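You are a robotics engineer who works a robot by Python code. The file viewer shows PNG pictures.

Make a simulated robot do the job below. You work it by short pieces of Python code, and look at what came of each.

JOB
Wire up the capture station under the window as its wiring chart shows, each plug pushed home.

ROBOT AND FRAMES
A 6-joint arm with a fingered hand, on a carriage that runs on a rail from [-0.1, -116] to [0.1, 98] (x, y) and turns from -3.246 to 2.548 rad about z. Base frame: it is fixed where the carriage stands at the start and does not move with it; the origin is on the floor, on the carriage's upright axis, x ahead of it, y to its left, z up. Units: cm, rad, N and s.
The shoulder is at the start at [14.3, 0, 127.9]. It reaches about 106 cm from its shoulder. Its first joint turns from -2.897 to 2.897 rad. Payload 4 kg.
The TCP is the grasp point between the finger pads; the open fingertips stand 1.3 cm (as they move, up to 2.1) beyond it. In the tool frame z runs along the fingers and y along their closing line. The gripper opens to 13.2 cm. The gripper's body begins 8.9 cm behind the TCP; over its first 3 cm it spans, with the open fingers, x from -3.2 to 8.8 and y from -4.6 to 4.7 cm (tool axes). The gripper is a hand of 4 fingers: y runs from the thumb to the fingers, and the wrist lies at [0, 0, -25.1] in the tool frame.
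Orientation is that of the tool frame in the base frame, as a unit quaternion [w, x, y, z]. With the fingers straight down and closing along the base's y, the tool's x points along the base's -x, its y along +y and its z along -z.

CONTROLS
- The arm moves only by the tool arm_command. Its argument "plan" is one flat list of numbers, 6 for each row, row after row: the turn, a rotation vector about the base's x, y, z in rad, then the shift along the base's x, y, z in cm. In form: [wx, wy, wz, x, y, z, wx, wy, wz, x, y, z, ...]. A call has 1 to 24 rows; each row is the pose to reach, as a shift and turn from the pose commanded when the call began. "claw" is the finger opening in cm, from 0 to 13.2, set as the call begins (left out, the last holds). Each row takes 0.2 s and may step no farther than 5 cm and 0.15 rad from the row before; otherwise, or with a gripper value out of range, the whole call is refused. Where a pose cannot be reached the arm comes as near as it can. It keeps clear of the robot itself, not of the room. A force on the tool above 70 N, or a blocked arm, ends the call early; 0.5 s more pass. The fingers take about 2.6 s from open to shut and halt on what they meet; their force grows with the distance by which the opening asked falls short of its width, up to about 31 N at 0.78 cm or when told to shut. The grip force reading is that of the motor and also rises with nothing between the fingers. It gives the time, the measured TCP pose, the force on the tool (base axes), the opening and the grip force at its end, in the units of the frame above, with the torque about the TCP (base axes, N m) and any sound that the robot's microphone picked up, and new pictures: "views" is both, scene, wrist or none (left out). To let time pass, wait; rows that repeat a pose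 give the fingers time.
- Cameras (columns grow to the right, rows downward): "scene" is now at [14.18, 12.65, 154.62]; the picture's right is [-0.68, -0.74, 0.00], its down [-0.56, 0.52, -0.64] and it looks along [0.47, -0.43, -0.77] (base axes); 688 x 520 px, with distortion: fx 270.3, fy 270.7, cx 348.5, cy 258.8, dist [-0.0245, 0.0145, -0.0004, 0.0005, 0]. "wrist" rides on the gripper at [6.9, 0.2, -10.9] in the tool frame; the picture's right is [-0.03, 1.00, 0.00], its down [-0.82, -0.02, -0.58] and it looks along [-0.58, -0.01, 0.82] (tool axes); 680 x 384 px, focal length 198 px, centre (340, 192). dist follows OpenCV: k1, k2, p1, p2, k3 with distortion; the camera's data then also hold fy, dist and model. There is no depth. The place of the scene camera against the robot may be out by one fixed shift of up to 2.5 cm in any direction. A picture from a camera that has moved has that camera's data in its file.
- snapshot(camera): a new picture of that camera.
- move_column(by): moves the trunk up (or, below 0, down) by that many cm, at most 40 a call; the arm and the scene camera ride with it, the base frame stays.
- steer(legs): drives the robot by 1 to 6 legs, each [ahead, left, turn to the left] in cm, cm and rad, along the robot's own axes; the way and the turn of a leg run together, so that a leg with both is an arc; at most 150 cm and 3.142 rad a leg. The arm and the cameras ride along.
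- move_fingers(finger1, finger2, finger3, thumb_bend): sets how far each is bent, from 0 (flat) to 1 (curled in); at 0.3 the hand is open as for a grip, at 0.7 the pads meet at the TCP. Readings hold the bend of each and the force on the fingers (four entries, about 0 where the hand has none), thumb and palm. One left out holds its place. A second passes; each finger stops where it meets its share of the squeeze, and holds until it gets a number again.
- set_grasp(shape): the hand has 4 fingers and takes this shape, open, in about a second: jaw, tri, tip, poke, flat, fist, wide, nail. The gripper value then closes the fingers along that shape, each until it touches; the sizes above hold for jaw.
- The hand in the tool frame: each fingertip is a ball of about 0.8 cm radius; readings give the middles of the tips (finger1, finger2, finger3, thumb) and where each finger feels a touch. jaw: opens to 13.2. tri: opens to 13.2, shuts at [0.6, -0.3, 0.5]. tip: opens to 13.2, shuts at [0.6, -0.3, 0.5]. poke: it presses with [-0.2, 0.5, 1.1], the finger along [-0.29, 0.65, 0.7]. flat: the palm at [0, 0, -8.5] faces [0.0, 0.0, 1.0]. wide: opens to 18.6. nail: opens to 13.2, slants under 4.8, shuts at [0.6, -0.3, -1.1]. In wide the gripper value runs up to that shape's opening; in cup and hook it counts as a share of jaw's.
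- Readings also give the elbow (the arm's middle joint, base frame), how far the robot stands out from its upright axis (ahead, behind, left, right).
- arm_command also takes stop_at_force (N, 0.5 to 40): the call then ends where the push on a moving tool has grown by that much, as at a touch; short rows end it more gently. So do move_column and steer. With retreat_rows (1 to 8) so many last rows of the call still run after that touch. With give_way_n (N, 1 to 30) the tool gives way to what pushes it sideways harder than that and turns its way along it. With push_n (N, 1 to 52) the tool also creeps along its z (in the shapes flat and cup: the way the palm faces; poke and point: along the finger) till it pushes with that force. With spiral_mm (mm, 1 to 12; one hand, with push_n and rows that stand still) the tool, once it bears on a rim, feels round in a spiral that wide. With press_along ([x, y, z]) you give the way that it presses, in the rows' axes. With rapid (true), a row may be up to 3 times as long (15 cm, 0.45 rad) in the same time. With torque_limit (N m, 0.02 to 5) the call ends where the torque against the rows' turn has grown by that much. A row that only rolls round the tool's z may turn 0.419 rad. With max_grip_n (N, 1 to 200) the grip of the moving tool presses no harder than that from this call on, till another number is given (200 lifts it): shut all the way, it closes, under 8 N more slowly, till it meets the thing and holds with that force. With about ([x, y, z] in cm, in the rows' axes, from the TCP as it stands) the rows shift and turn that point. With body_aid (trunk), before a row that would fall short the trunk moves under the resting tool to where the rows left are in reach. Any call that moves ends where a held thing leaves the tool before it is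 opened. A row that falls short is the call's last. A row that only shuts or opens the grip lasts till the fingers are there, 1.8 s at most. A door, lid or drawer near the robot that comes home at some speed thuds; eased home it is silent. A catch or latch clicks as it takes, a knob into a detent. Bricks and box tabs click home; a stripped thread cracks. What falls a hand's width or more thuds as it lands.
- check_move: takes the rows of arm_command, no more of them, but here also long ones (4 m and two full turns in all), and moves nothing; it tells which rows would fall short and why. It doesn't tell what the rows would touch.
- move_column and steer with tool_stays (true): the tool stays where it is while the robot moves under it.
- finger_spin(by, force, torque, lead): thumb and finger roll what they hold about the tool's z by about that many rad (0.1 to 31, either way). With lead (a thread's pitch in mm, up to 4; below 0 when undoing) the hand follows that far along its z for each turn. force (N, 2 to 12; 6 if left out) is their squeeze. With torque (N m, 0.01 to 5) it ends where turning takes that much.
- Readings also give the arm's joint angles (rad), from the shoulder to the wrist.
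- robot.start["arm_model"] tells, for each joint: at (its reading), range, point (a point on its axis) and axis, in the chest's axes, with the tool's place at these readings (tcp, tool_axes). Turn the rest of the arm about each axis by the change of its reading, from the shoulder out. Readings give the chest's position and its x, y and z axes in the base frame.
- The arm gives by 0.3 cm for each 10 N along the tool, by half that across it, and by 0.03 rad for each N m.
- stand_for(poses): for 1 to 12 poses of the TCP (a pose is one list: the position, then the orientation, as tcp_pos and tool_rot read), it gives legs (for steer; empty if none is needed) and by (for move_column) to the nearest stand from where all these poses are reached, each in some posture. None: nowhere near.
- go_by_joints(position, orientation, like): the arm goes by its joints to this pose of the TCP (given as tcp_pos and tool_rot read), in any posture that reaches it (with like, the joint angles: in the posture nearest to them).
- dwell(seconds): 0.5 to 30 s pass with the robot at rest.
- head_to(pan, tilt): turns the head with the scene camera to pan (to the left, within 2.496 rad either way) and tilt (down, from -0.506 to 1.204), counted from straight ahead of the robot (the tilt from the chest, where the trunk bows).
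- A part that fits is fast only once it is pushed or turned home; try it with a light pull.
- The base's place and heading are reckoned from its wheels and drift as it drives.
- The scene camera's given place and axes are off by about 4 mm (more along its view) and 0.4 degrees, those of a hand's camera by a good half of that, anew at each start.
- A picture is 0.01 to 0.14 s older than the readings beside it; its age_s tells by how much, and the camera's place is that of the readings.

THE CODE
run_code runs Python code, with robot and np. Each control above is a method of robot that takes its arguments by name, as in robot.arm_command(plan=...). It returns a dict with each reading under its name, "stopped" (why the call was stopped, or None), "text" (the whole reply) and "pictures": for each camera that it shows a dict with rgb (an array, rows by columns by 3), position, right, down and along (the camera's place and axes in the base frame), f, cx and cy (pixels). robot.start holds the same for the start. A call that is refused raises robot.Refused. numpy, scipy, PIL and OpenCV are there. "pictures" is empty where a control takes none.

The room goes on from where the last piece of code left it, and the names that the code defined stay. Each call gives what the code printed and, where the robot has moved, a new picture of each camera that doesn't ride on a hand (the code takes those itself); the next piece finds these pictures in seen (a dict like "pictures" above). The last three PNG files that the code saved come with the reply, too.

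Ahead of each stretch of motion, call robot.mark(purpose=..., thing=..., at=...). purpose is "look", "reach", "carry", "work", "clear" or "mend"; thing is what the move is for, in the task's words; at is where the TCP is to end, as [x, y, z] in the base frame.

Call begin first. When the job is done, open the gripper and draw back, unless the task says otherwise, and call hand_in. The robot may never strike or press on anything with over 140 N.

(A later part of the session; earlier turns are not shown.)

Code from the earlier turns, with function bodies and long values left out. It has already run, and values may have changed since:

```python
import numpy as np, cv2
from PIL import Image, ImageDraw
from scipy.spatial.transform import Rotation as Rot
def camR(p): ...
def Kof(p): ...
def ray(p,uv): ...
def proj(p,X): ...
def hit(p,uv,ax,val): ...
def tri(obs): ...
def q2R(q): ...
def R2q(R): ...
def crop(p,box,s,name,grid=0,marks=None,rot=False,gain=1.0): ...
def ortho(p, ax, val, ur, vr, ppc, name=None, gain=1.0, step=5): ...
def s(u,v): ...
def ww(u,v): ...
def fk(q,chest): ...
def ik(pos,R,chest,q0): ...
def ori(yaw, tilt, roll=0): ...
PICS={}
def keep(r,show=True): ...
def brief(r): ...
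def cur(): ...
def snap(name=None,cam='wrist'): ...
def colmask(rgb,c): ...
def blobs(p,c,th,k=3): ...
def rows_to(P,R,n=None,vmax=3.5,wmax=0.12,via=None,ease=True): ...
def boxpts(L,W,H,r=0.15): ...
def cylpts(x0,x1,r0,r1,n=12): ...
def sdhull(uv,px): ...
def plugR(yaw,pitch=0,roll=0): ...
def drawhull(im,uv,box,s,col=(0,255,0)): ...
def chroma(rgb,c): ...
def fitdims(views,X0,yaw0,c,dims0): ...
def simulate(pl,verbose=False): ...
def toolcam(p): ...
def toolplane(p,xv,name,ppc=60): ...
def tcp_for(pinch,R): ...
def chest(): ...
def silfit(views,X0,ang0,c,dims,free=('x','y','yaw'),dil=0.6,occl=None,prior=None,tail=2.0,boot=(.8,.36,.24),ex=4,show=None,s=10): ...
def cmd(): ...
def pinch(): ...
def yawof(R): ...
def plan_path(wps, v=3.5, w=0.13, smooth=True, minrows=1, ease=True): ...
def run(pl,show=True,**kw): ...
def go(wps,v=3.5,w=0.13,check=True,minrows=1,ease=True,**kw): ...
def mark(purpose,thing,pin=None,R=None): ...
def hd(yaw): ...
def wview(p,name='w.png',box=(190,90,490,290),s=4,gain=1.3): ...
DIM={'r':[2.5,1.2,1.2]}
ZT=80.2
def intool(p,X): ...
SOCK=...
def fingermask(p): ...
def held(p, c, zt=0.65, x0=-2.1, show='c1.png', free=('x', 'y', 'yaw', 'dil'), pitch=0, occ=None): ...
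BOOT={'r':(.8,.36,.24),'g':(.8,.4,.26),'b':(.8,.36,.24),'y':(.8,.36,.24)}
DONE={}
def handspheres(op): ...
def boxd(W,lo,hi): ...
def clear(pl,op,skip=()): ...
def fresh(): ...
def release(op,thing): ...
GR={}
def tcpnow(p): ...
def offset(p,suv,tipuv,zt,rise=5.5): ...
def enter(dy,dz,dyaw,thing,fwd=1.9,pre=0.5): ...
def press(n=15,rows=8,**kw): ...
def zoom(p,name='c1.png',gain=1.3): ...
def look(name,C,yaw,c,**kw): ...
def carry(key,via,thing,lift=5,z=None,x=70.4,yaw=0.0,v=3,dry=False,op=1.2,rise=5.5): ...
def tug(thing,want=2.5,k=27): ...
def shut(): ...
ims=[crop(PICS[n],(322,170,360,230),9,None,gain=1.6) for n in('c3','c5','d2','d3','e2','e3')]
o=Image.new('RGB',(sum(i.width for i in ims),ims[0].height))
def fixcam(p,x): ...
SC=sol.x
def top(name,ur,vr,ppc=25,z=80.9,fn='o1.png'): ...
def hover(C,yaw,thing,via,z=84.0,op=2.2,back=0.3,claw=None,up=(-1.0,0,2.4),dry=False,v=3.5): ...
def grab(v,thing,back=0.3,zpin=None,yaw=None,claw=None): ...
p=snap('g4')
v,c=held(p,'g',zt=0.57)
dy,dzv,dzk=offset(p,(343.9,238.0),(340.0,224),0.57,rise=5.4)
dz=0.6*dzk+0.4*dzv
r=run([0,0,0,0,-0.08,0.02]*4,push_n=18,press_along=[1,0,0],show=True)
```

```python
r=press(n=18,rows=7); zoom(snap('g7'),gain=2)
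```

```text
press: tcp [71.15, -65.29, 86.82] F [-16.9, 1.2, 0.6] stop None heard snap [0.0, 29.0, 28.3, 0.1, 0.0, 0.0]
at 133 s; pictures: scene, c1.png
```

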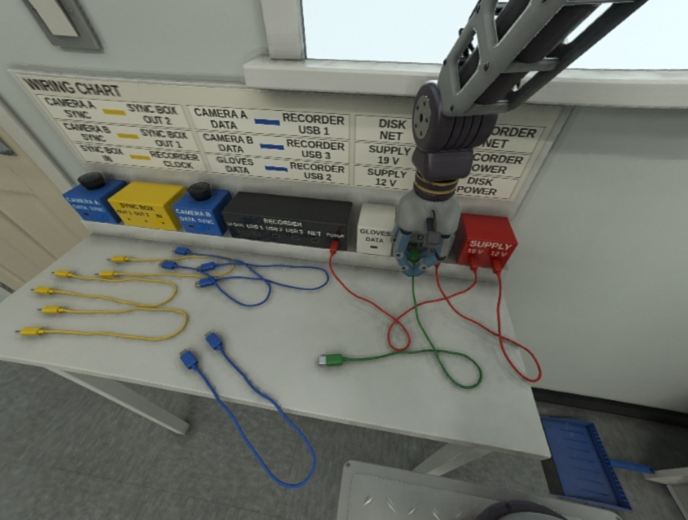

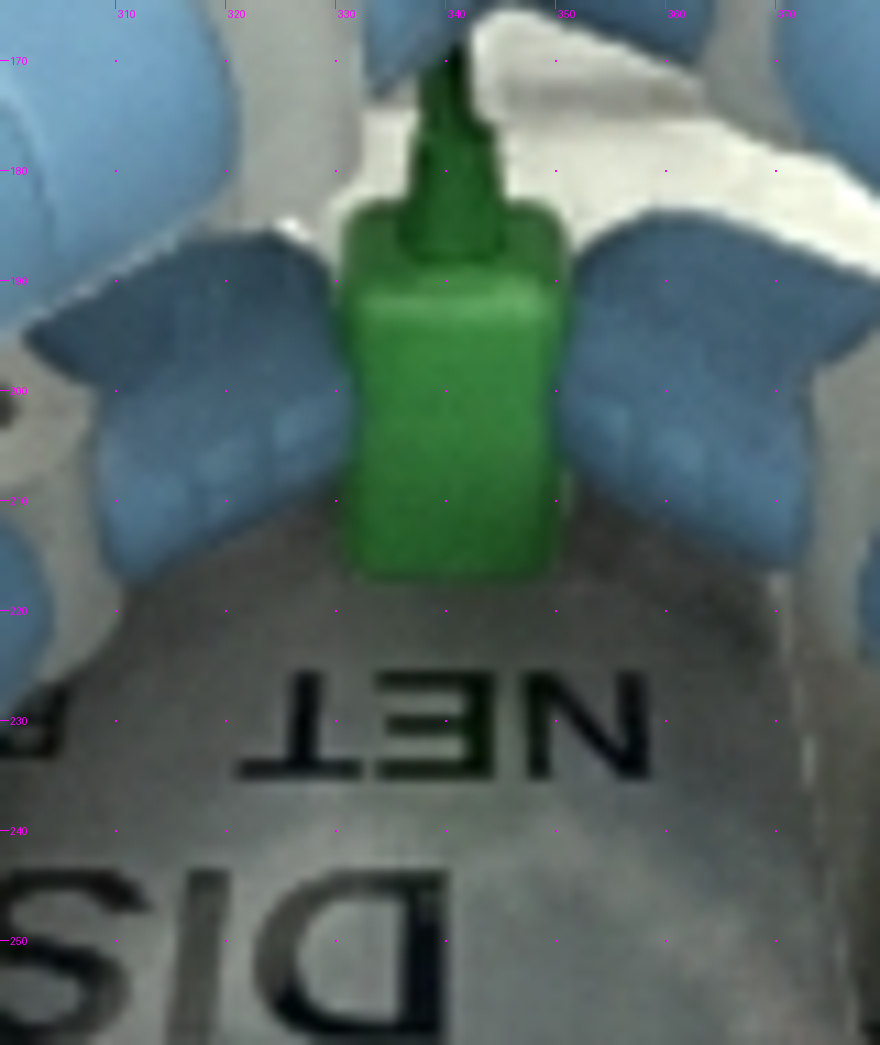

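```python
def sfind(f,C,yaw,c,show=None):
    v,cost=silfit([f],[C[0],C[1],ZT+DIM[c][2]/2],[yaw,0,0],c,DIM[c],free=('x','y','yaw'),dil=0.3,tail=0.8,boot=BOOT[c],ex=3,show=show,s=14)
    print('head camera: plug',v[:4].round(2),round(cost,1)); return v
r=tug('green network cable plug'); zoom(snap('g8'),'c2.png',2)
assert r['mean force'][0]>1.2
DONE['dnet']=1
release(2.3,'green network cable plug')
f=fixcam(snap('s8','scene'),SC); v=sfind(f,(52.9,-53.8),90,'g')
r=hover(v[:2],v[3],'green network cable, other plug',[((63,-61,90.5),25),((55,-55,89.5),70)],op=2.5,claw=2.7)
v=look('h1',v[:2],v[3],'g')
```

```text
pull: tcp [71.08, -65.17, 86.88] F -0.9 [2.28, -2.64, -3.0] heard None
released 2.26 [0.2, 0.2, 0.3] None
head camera: plug [ 52.96 -53.43  80.85 102.22] 3.4
rows 16 {'dev': 0.64, 'sill': -0.09, 'dpow': 0.31, 'dnet': 0.12} {'maxstep': np.float64(0.12), 'err': np.float64(0.0), 'margin': np.float64(0.11), 'minj6': np.float64(0.58), 'qend': array([-0.82,  0.1 ,  0.  ,  2.46,  0.  ,  0.58, -2.54])}
t 141.1 stop None tcp [53.23, -55.41, 84.91] F [-0.5, -0.3, -0.2] T [0.01, -0.02, 0.0] w 2.6 gf 0.0 q [-0.815, 0.098, 0.0, 2.454, 0.005, 0.592, -2.541]
    {"joints allow a turn about the tool's z of": [5.411, -0.349]}
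plug [ 53.13 -53.54  80.85 103.73   0.     0.     2.4    1.5    1.3   -0.38] 3.5
at 141 s; pictures: scene, c2.png, w.png, c1.png
```

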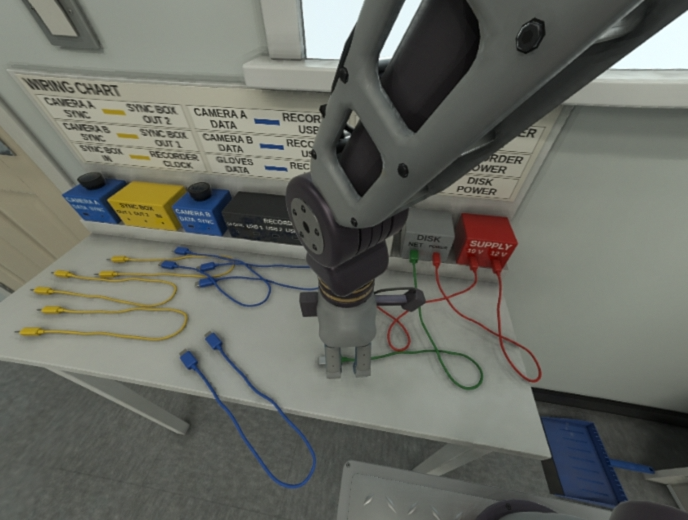

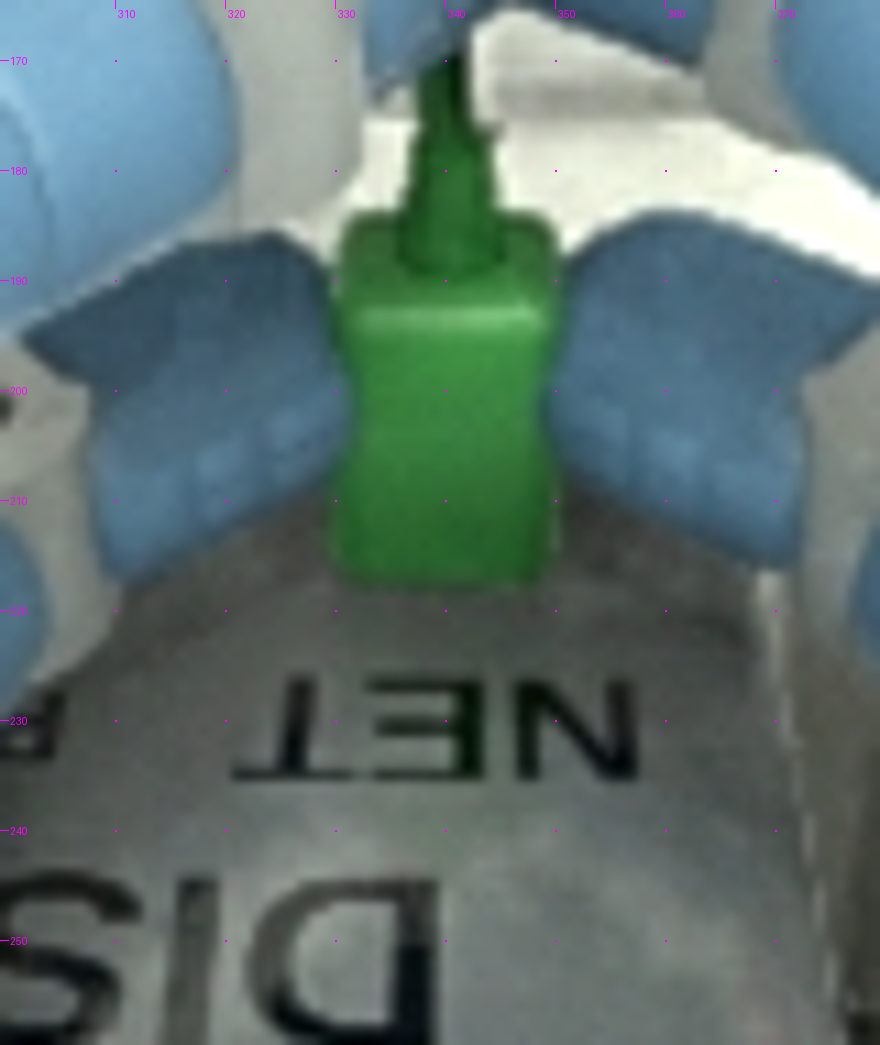

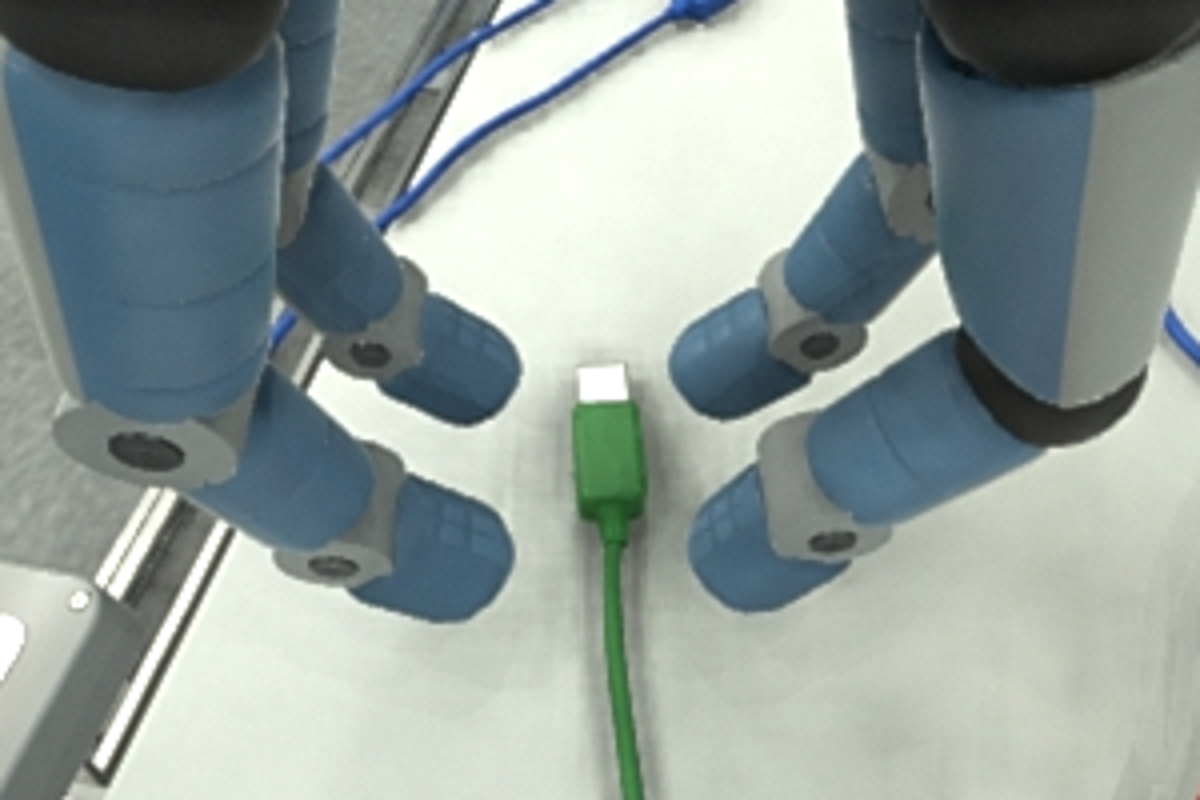

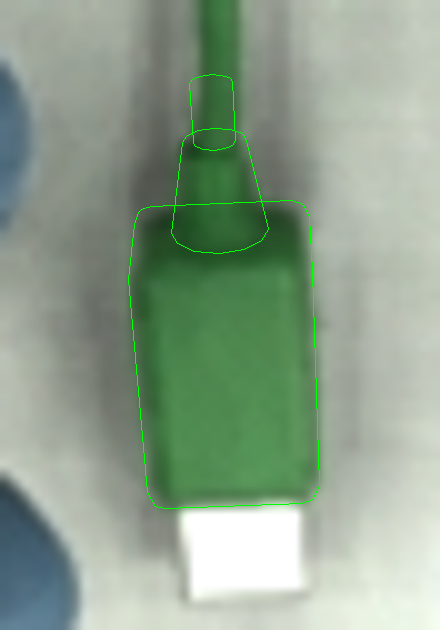

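```python
fresh()
def look(name,C,yaw,c,**kw):
    fresh(); p=snap(name); wview(p)
    v,cost=silfit([p],[C[0],C[1],ZT+DIM[c][2]/2],[yaw,0,0],c,DIM[c],free=kw.pop('free',('x','y','yaw','dil')),tail=0.5,show='c1.png',occl=[fingermask(p)],dil=0.1,boot=BOOT[c],**kw)
    print('plug',v.round(2),round(cost,1)); return v
r=grab(v,'green network cable, other plug')
assert abs(r['tcp_pos'][2]-81.55)<0.25
r=shut(); assert min(r['finger forces'][1:3])>10
p=snap('h2'); v,c=held(p,'g',zt=GR['z']-80.95); rel=v[3]-yawof(p['R']); print(v.round(2),intool(p,v[:3]).round(2),rel)
r=carry('rnet',[((58,-50,89),65),((63.5,-46,88),12)],'green network cable plug to RECORDER NET',lift=6,rise=5.38,yaw=-0.3-rel,x=70.2,op=1.5)
p=snap('h3'); wview(p); zoom(p,'c2.png',2)
v,c=held(p,'g',zt=0.57); print(v.round(2),intool(p,v[:3]).round(2),v[3]-yawof(p['R']))
```

```text
down: tcp [53.62, -55.74, 81.4] F [0.1, 0.1, 0.5] stop True [[1.86, 2.12, 1.49], None, [-1.74, -2.1, 1.51], None]
shut: tcp [ 53.62 -55.72  81.38] F [0.1, -0.1, 0.2] forces [0.1, 28.1, 28.7, 0.0, 0.0, 0.1] touch [None, [-1.96, 0.69, 0.53], [-1.81, -0.93, 0.56], None] tips [[-1.78, 1.24, 0.5], [-1.74, -1.33, 0.48]]
[ 53.14 -53.85  80.96 104.91   0.     0.     2.4    1.5    1.3   -0.5 ] [-1.91  0.03  0.43] 1.260952015979015
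rows 18 {'rpow': 0.3} {'maxstep': np.float64(0.13), 'err': np.float64(0.0), 'margin': np.float64(0.09), 'minj6': np.float64(0.52), 'qend': array([-0.74,  0.39,  0.  ,  1.94,  0.  ,  0.81, -0.81])}
t 149.6 stop None tcp [68.36, -45.5, 86.63] F [-0.2, 1.0, 0.1] T [-0.01, -0.03, 0.01] w 0.16 gf 30.9 q [-0.728, 0.396, 0.0, 1.936, 0.002, 0.812, -0.805]
    {'touch': [None, [-1.93, 0.71, 0.49], [-1.72, -0.87, 0.45], None], "joints allow a turn about the tool's z of": [3.84, -2.094]}
[0.0, 28.2, 28.6, 0.1, 0.0, 0.1]
[ 70.52 -45.65  86.14  -0.84   0.     0.     2.4    1.5    1.3   -0.58] [-2.19 -0.02  0.57] 0.8798449378200379
at 150 s; pictures: scene, w.png, c2.png, c1.png
```

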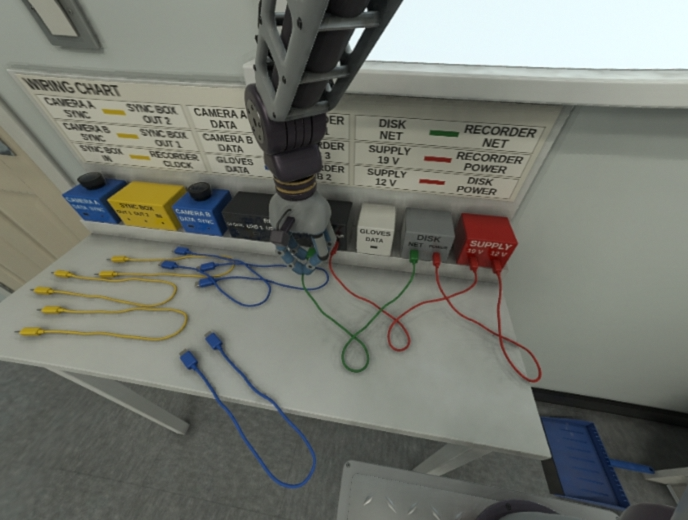

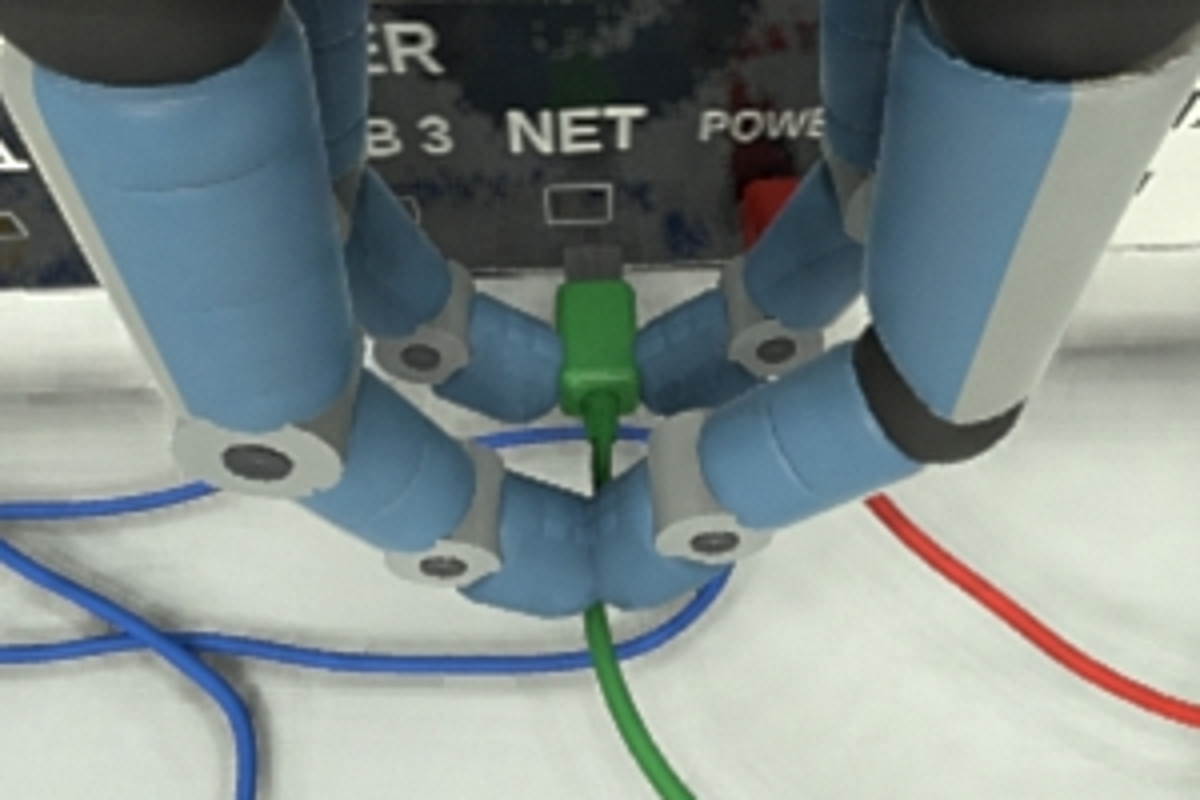

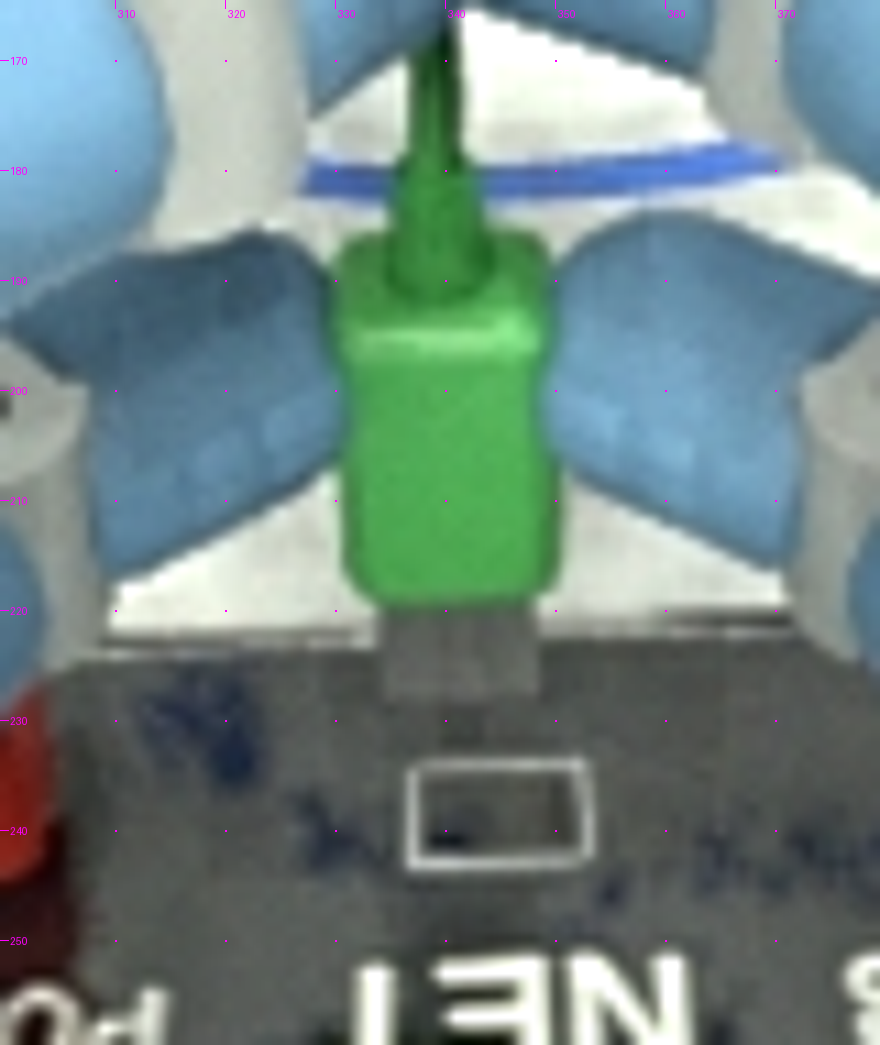

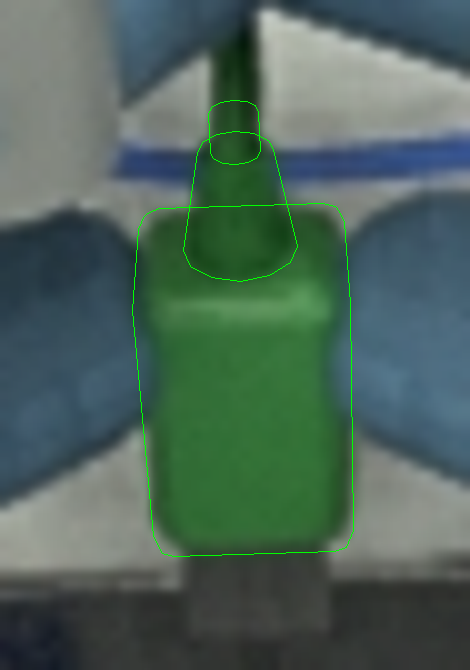

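```python
def strip(names,box=(322,170,360,235),s=8,gain=1.7,fn='c2.png'):
    ims=[crop(PICS[n],box,s,None,gain=gain,grid=5) for n in names]
    o=Image.new('RGB',(sum(i.width for i in ims),ims[0].height))
    for k,i in enumerate(ims): o.paste(i,(k*ims[0].width,0))
    o.save(fn)
strip(['g2','g3','g4','g8','h2','h3'])
import matplotlib; matplotlib.use('Agg'); import matplotlib.pyplot as plt
fig,ax=plt.subplots(figsize=(13,6))
for k,n in enumerate(['g2','g3','g4','g8','h2','h3']):
    a=PICS[n]['rgb'].astype(float); ax.plot(np.arange(175,235),a[175:235,345:348,1].mean(1)+0*k,label=n)
ax.legend(); ax.grid(); ax.set_xticks(range(175,235,2)); fig.savefig('c3.png')
```

```text
Traceback (most recent call last):
  File "code56", line 7, in <module>
    import matplotlib; matplotlib.use('Agg'); import matplotlib.pyplot as plt
    ^^^^^^^^^^^^^^^^^
ModuleNotFoundError: No module named 'matplotlib'
at 150 s; pictures: c2.png
```

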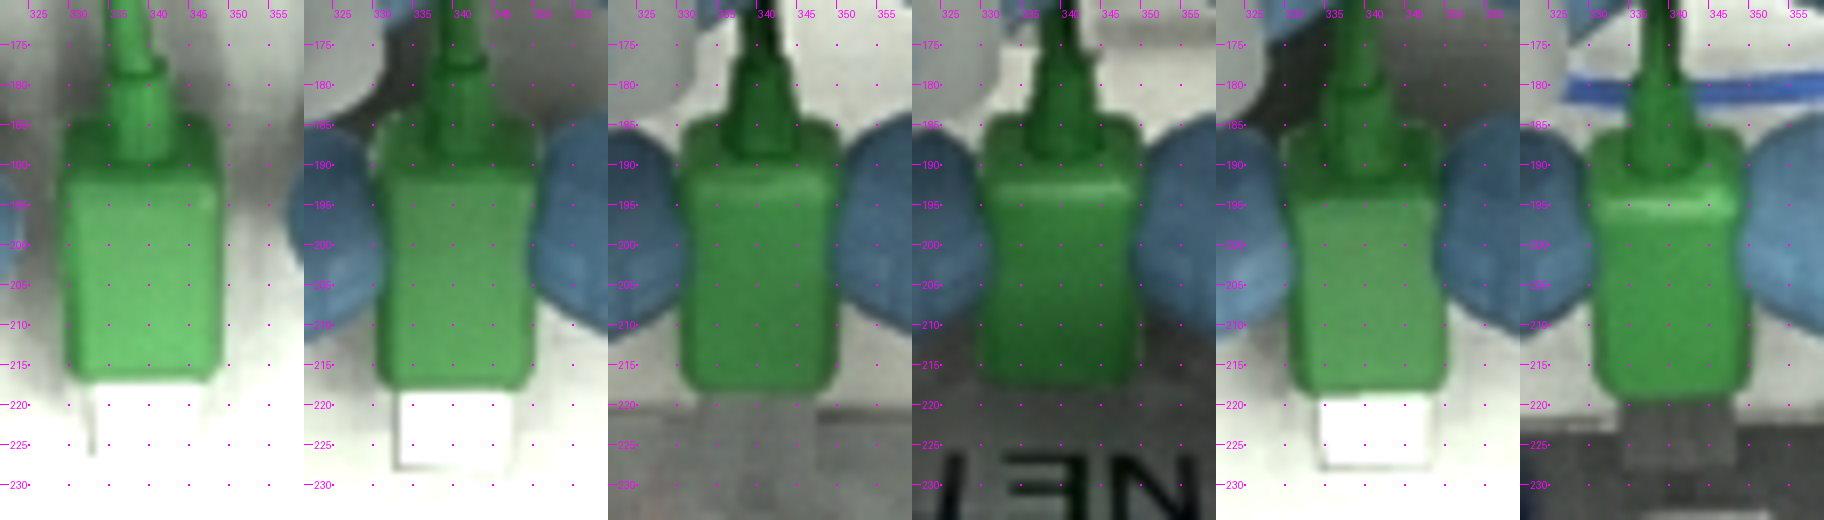

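```python
def enter(dy,dz,dyaw,thing,fwd=1.9,pre=0.5,dtilt=0,droll=0):
    P0=pinch(); R=Rot.from_euler('z',dyaw,degrees=True)*Rot.from_euler('y',-dtilt,degrees=True)*Rot.from_euler('x',droll,degrees=True)*cmd()[1]
    mark('work',thing,P0+[fwd+.6,dy,dz],R)
    pl=plan_path([(P0+[pre,dy,dz],R),(P0+[fwd,dy,dz],R)],v=0.3,smooth=False,ease=False)
    r=run(pl,stop_at_force=6,show=False); print('enter: tcp',r['tcp_pos'],'F',r['ft_force'],'stop',bool(r['stopped']),r.get('heard'))
    return r
p=PICS['h3']; XE=74.2
dy,dzv,dzk=offset(p,(344.8,238.5),(341.3,225),0.5,rise=5.33)
dz=0.6*dzk+0.4*dzv
r=enter(dy-0.045-0.02,dz,1.0,'green network cable plug into RECORDER NET',fwd=1.9,pre=0.7,dtilt=2)
zoom(snap('h4'),'c2.png',2)
if r['tcp_pos'][0]>70.05:
    r=press(n=18,rows=10); zoom(snap('h5'),gain=2)
```

```text
socket [ 74.2  -45.47  86.32] tip [ 72.71 -45.69  86.23] dy 0.21 dz vis 0.09 dz kin 0.03
enter: tcp [70.17, -45.41, 86.65] F [-2.8, 0.6, 0.3] stop False None
press: tcp [70.99, -45.29, 86.73] F [-17.7, 1.0, 3.4] stop None heard snap [0.0, 29.9, 29.4, 0.1, 0.1, 0.0]
at 154 s; pictures: scene, c2.png, c1.png
```

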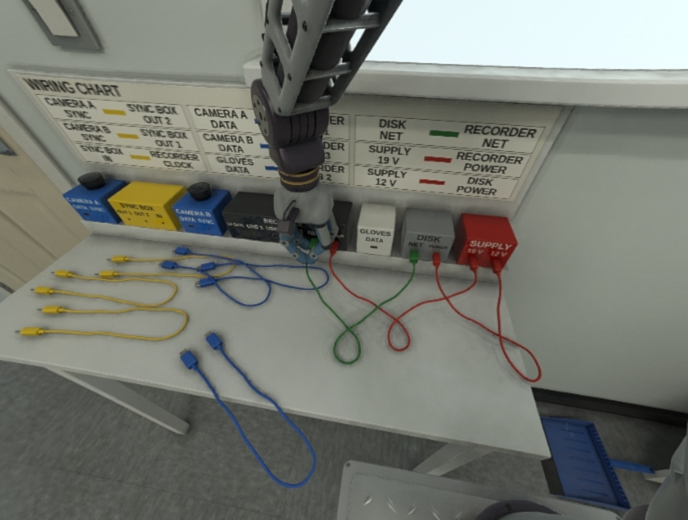

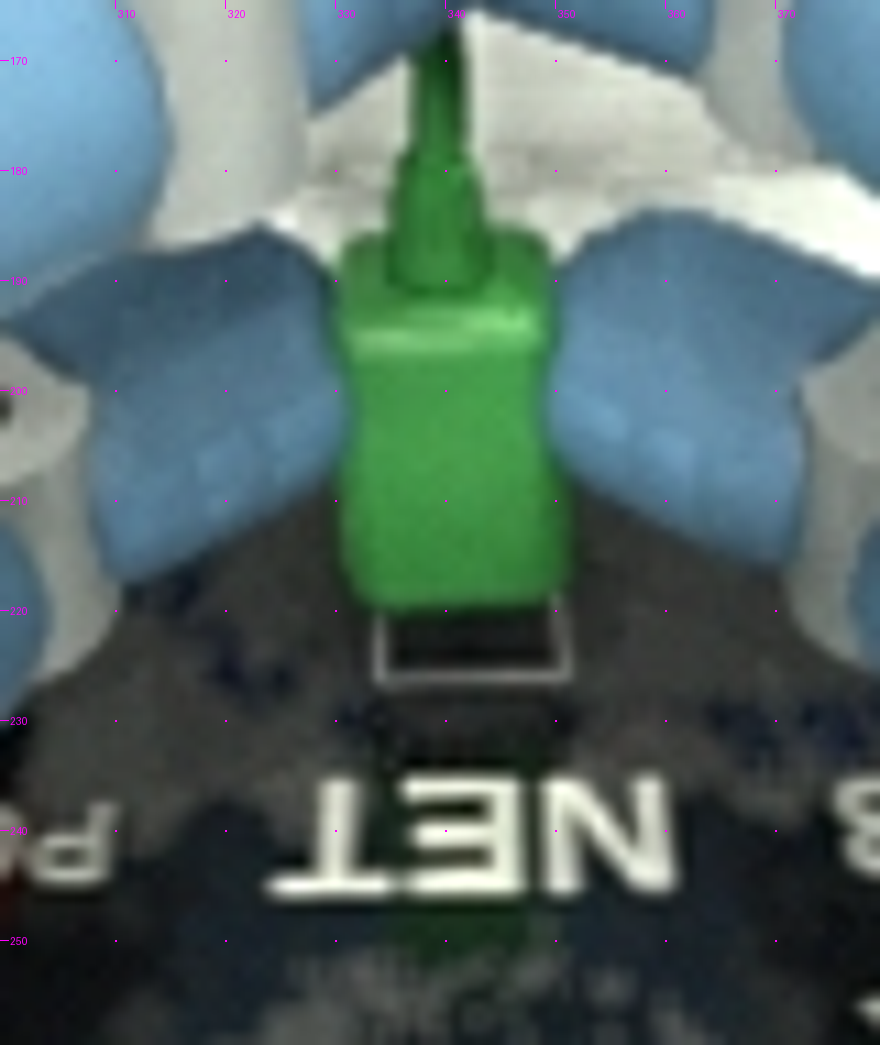

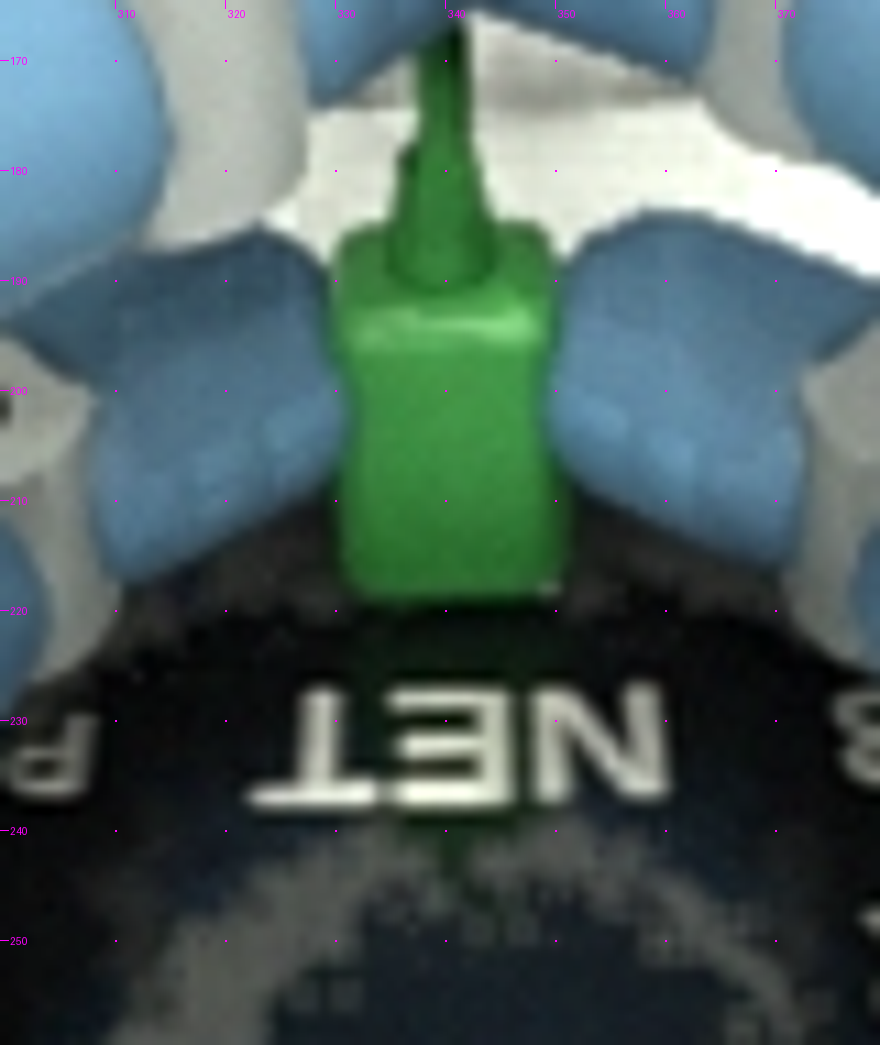

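```python
r=tug('green network cable plug'); zoom(snap('h6'),'c2.png',2)
assert r['mean force'][0]>1.2
DONE['rnet']=1; SOCK.update(rnet=-45.4,usb3=-41.4,usb2=-37.4,usb1=-33.4,clock=-29.4)
release(2.3,'green network cable plug')
f=top('s9',(-58,10),(32,76),20)
ortho(PICS['f1'],2,80.7,(-50,-20),(40,74),30,'o2.png',step=2,gain=1.2)
```

```text
pull: tcp [70.82, -45.46, 86.83] F 1.02 [1.96, 1.92, -0.77] heard None
released 2.25 [-0.2, 1.8, 1.1] None
at 157 s; pictures: scene, c2.png, o1.png, o2.png
```

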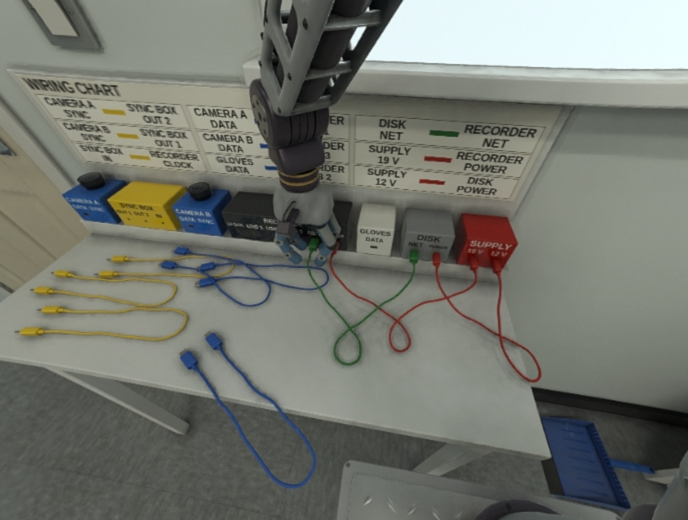

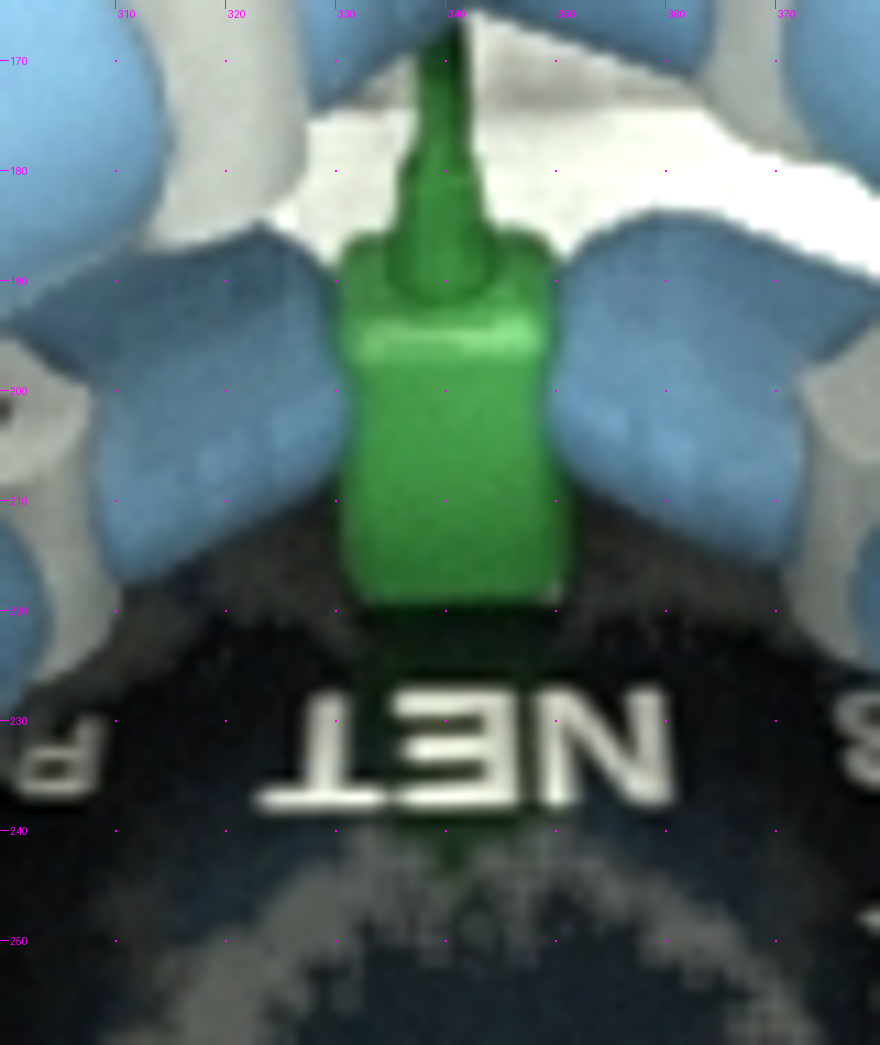

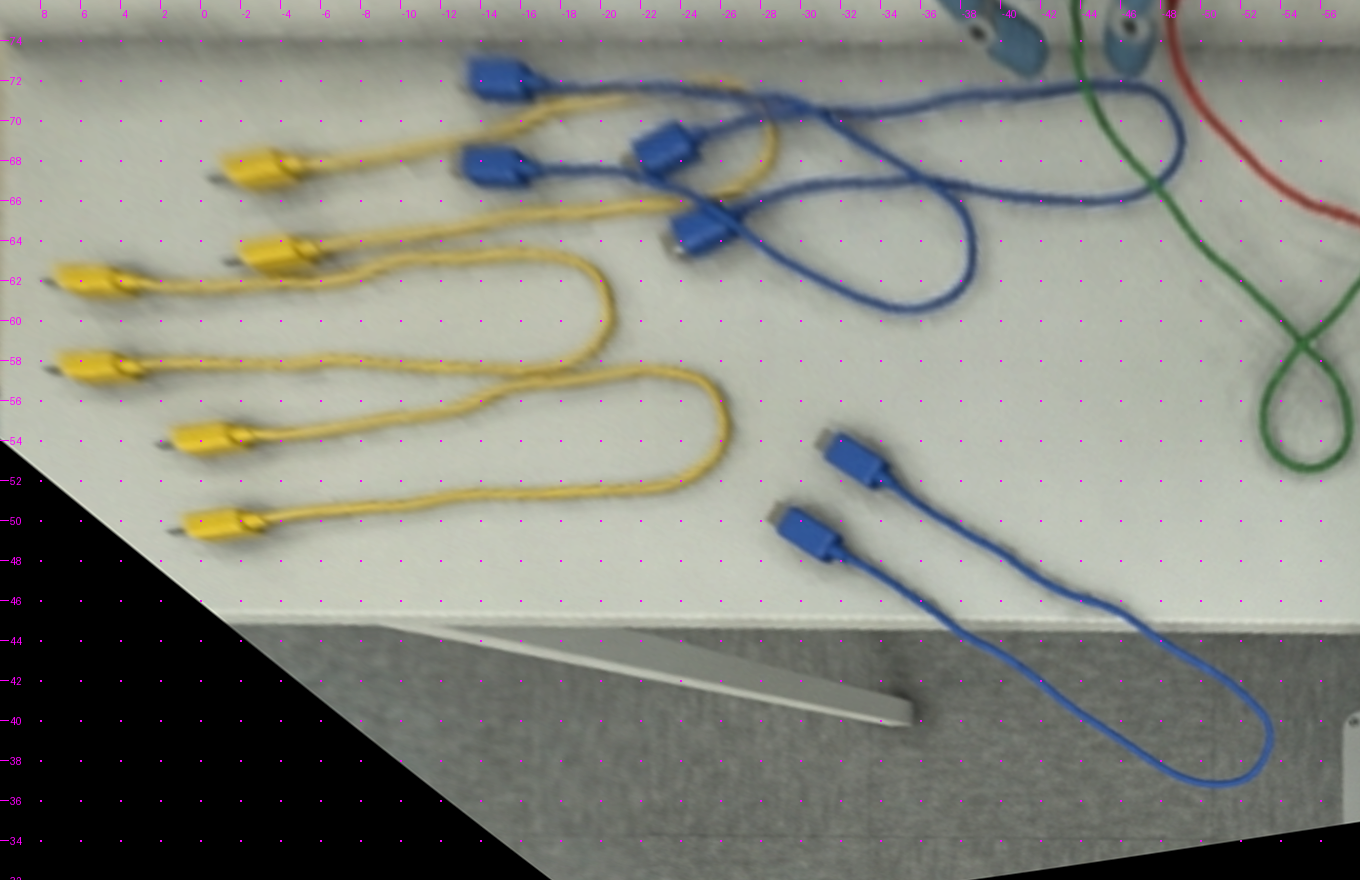

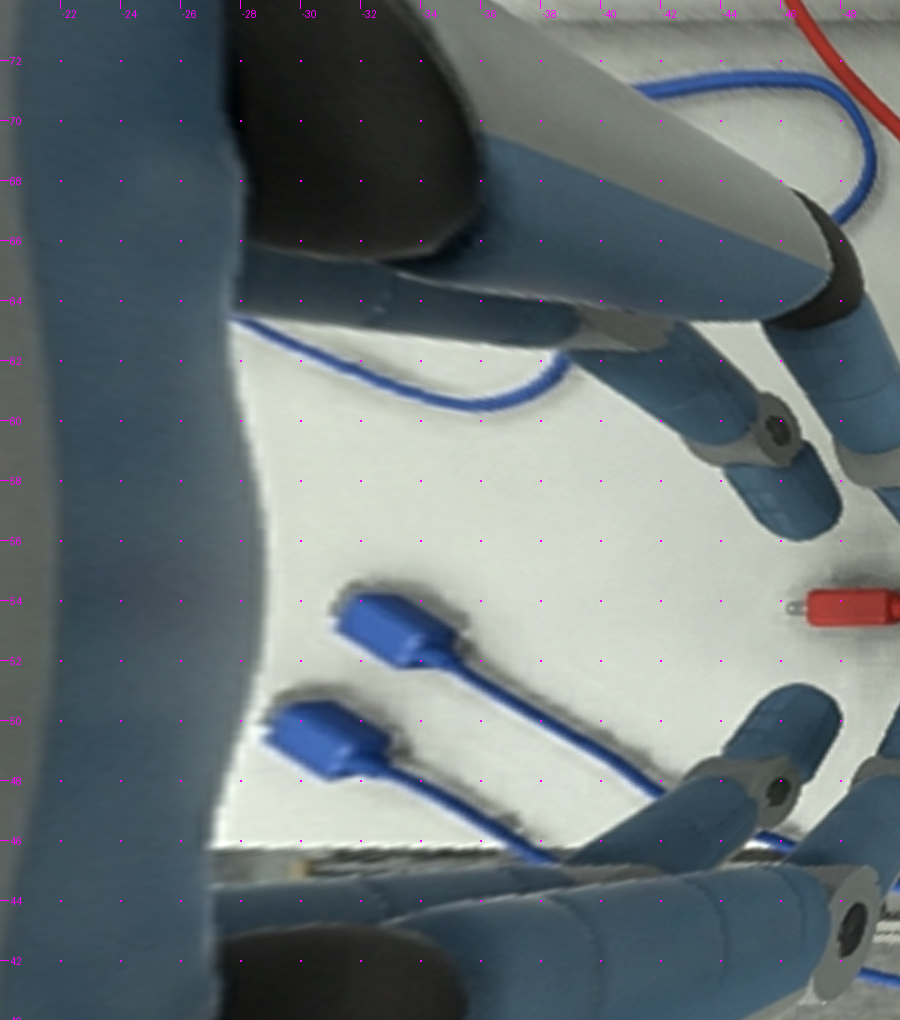

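```python
def bluechroma_ok(): pass
for n in('f1','g1','h1','e1','b3','f2'):
    for X,yw in(((53.1,-32.8),57),((49.3,-30.3),55)):
        u=proj(PICS[n],[X[0],X[1],80.7])
        try:
            vv,c=silfit([PICS[n]],[X[0],X[1],80.75],[yw,0,0],'b',[2.5,1.6,1.1],free=('x','y','yaw','H','W'),dil=0.1,tail=.5,boot=BOOT['b'],show='c1.png' if n=='f1' else None,s=20); print(n,u.round(0),vv.round(2),round(c,1))
        except Exception as e: print(n,u.round(0),'no')
u=proj(PICS['f1'],[51,-31.5,80.7]); crop(PICS['f1'],(u[0]-35,u[1]-20,u[0]+35,u[1]+18),18,'c2.png',rot=True,gain=1.2)
u=proj(f,[51,-31.5,80.7]); crop(f,(u[0]-35,u[1]-25,u[0]+35,u[1]+25),16,'c3.png',gain=1.3)
```

```text
f1 [347. 280.] [ 52.97 -33.35  80.75  57.56   0.     0.     2.5    1.4    0.95   0.1 ] 1.8
f1 [374. 290.] [ 49.38 -31.07  80.75  59.65   0.     0.     2.5    1.44   0.92   0.1 ] 1.7
g1 [304. 295.] [ 52.76 -33.68  80.75  56.87   0.     0.     2.5    1.42   0.85   0.1 ] 3.4
g1 [330. 304.] [ 48.35 -28.5   80.75  93.29   0.     0.     2.5   52.56   1.94   0.1 ] 254.6
h1 [311. 294.] [ 53.01 -33.65  80.75  57.81   0.     0.     2.5    1.39   0.89   0.1 ] 2.8
h1 [334. 305.] [ 49.8  -28.71  80.75 102.31   0.     0.     2.5    9.02   1.31   0.1 ] 20.9
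e1 [386. 314.] [ 51.89 -34.17  80.75 -98.96   0.     0.     2.5   11.85   1.69   0.1 ] 20.3
e1 [407. 321.] [ 49.16 -34.18  80.75  86.51   0.     0.     2.5    9.69   2.21   0.1 ] 38.5
b3 [363. 249.] [ 52.94 -33.22  80.75  57.86   0.     0.     2.5    1.4    0.9    0.1 ] 1.3
b3 [381. 255.] [ 49.29 -30.91  80.75  60.2    0.     0.     2.5    1.41   0.82   0.1 ] 1.0
f2 [347. 306.] [ 54.2  -31.89  80.75  89.54   0.     0.     2.5   40.36   1.27   0.1 ] 287.3
f2 [377. 316.] [ 49.75 -31.97  80.75 -95.5    0.     0.     2.5   13.2    1.06   0.1 ] 43.5
at 157 s; pictures: c1.png, c2.png, c3.png
```

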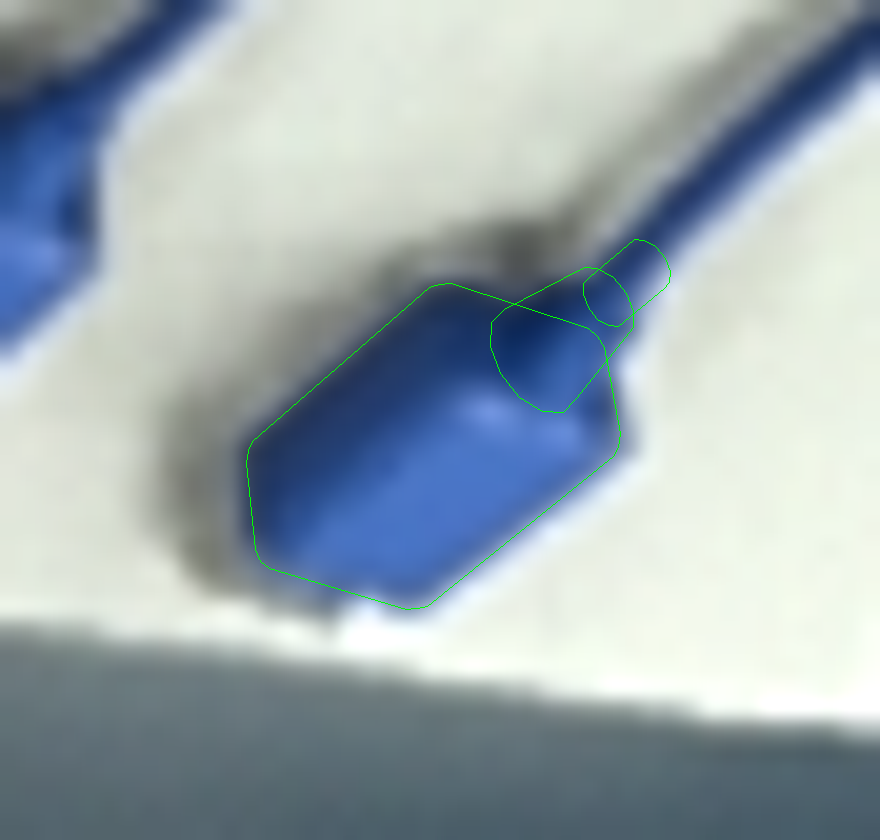

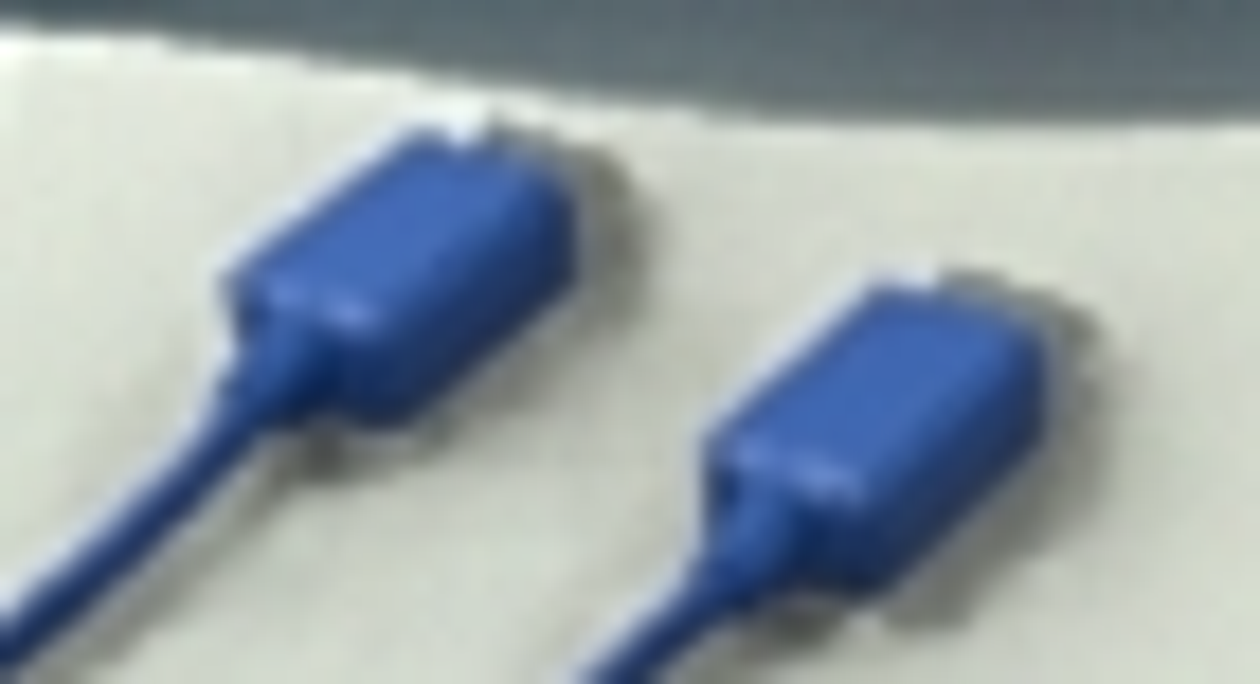

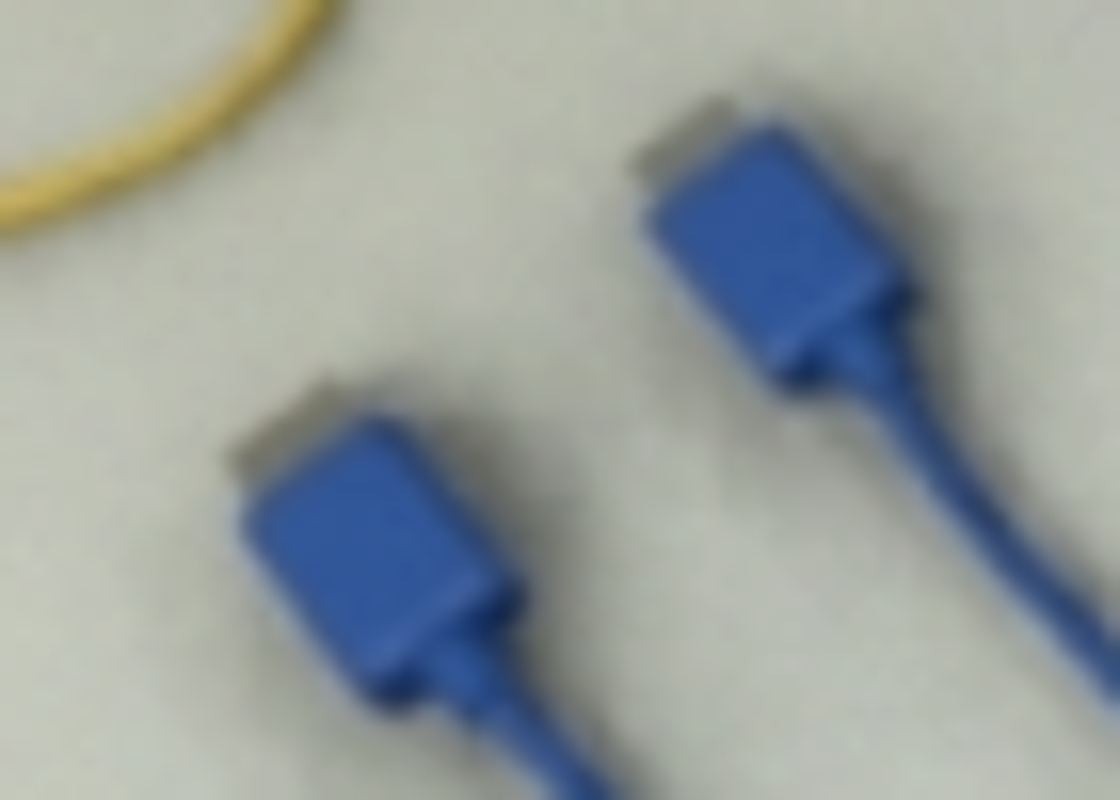

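```python
def chroma(rgb,c):
    a=rgb.astype(float); R,G,B=a[...,0],a[...,1],a[...,2]
    return {'r':R-(G+B)/2,'g':G-(R+B)/2,'b':(B-G)-0.7*np.maximum(G-R,0),'y':(R+G)/2-B}[c]
DIM['b']=[2.4,1.55,1.1]
r=hover((49.35,-30.7),59,'blue data cable plug',[((63,-41,90.5),15),((52,-32,89.5),50)],op=2.6,claw=2.6)
v=look('i1',(49.35,-30.7),59,'b')
u=proj(PICS['i1'],v[:3]); u2=proj(PICS['g1'],[48.59,-53.21,80.85]); u3=proj(PICS['e1'],[59.66,-58.97,80.8])
ims=[crop(PICS[n],(int(c[0])-18,int(c[1])-28,int(c[0])+18,int(c[1])+30),12,None,grid=5,gain=1.3) for n,c in(('i1',u),('g1',u2),('e1',u3))]
o=Image.new('RGB',(sum(i.width for i in ims),ims[0].height))
for k,i in enumerate(ims): o.paste(i,(k*ims[0].width,0))
o.save('c2.png')
```

```text
rows 11 {'sill': 0.72, 'rpow': 0.19, 'rnet': 0.37} {'maxstep': np.float64(0.08), 'err': np.float64(0.0), 'margin': np.float64(0.59), 'minj6': np.float64(0.75), 'qend': array([-1.22,  0.42,  0.  ,  1.97,  0.  ,  0.75, -1.38])}
would fall short: row 8, 9, 10, 11 (row 8: the arm would meet the robot's body; short by 2.9 cm and 0.14 rad; the last pose is in reach with the trunk moved by 10.0 cm; with body_aid the robot looks for a place from which the rows are in reach)
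fingertips at the last pose, as now bent (base frame): [[45.7, -33.0, 84.1], [47.5, -29.9, 84.0], [50.8, -31.9, 84.1], [49.1, -35.0, 84.1]]
Traceback (most recent call last):
  File "code60", line 5, in <module>
    r=hover((49.35,-30.7),59,'blue data cable plug',[((63,-41,90.5),15),((52,-32,89.5),50)],op=2.6,claw=2.6)
  File "code42", line 9, in hover
    return go(wps,v=v,**({} if claw is None else {'claw':claw}))
RuntimeError: not in reach
at 157 s; pictures: scene
```

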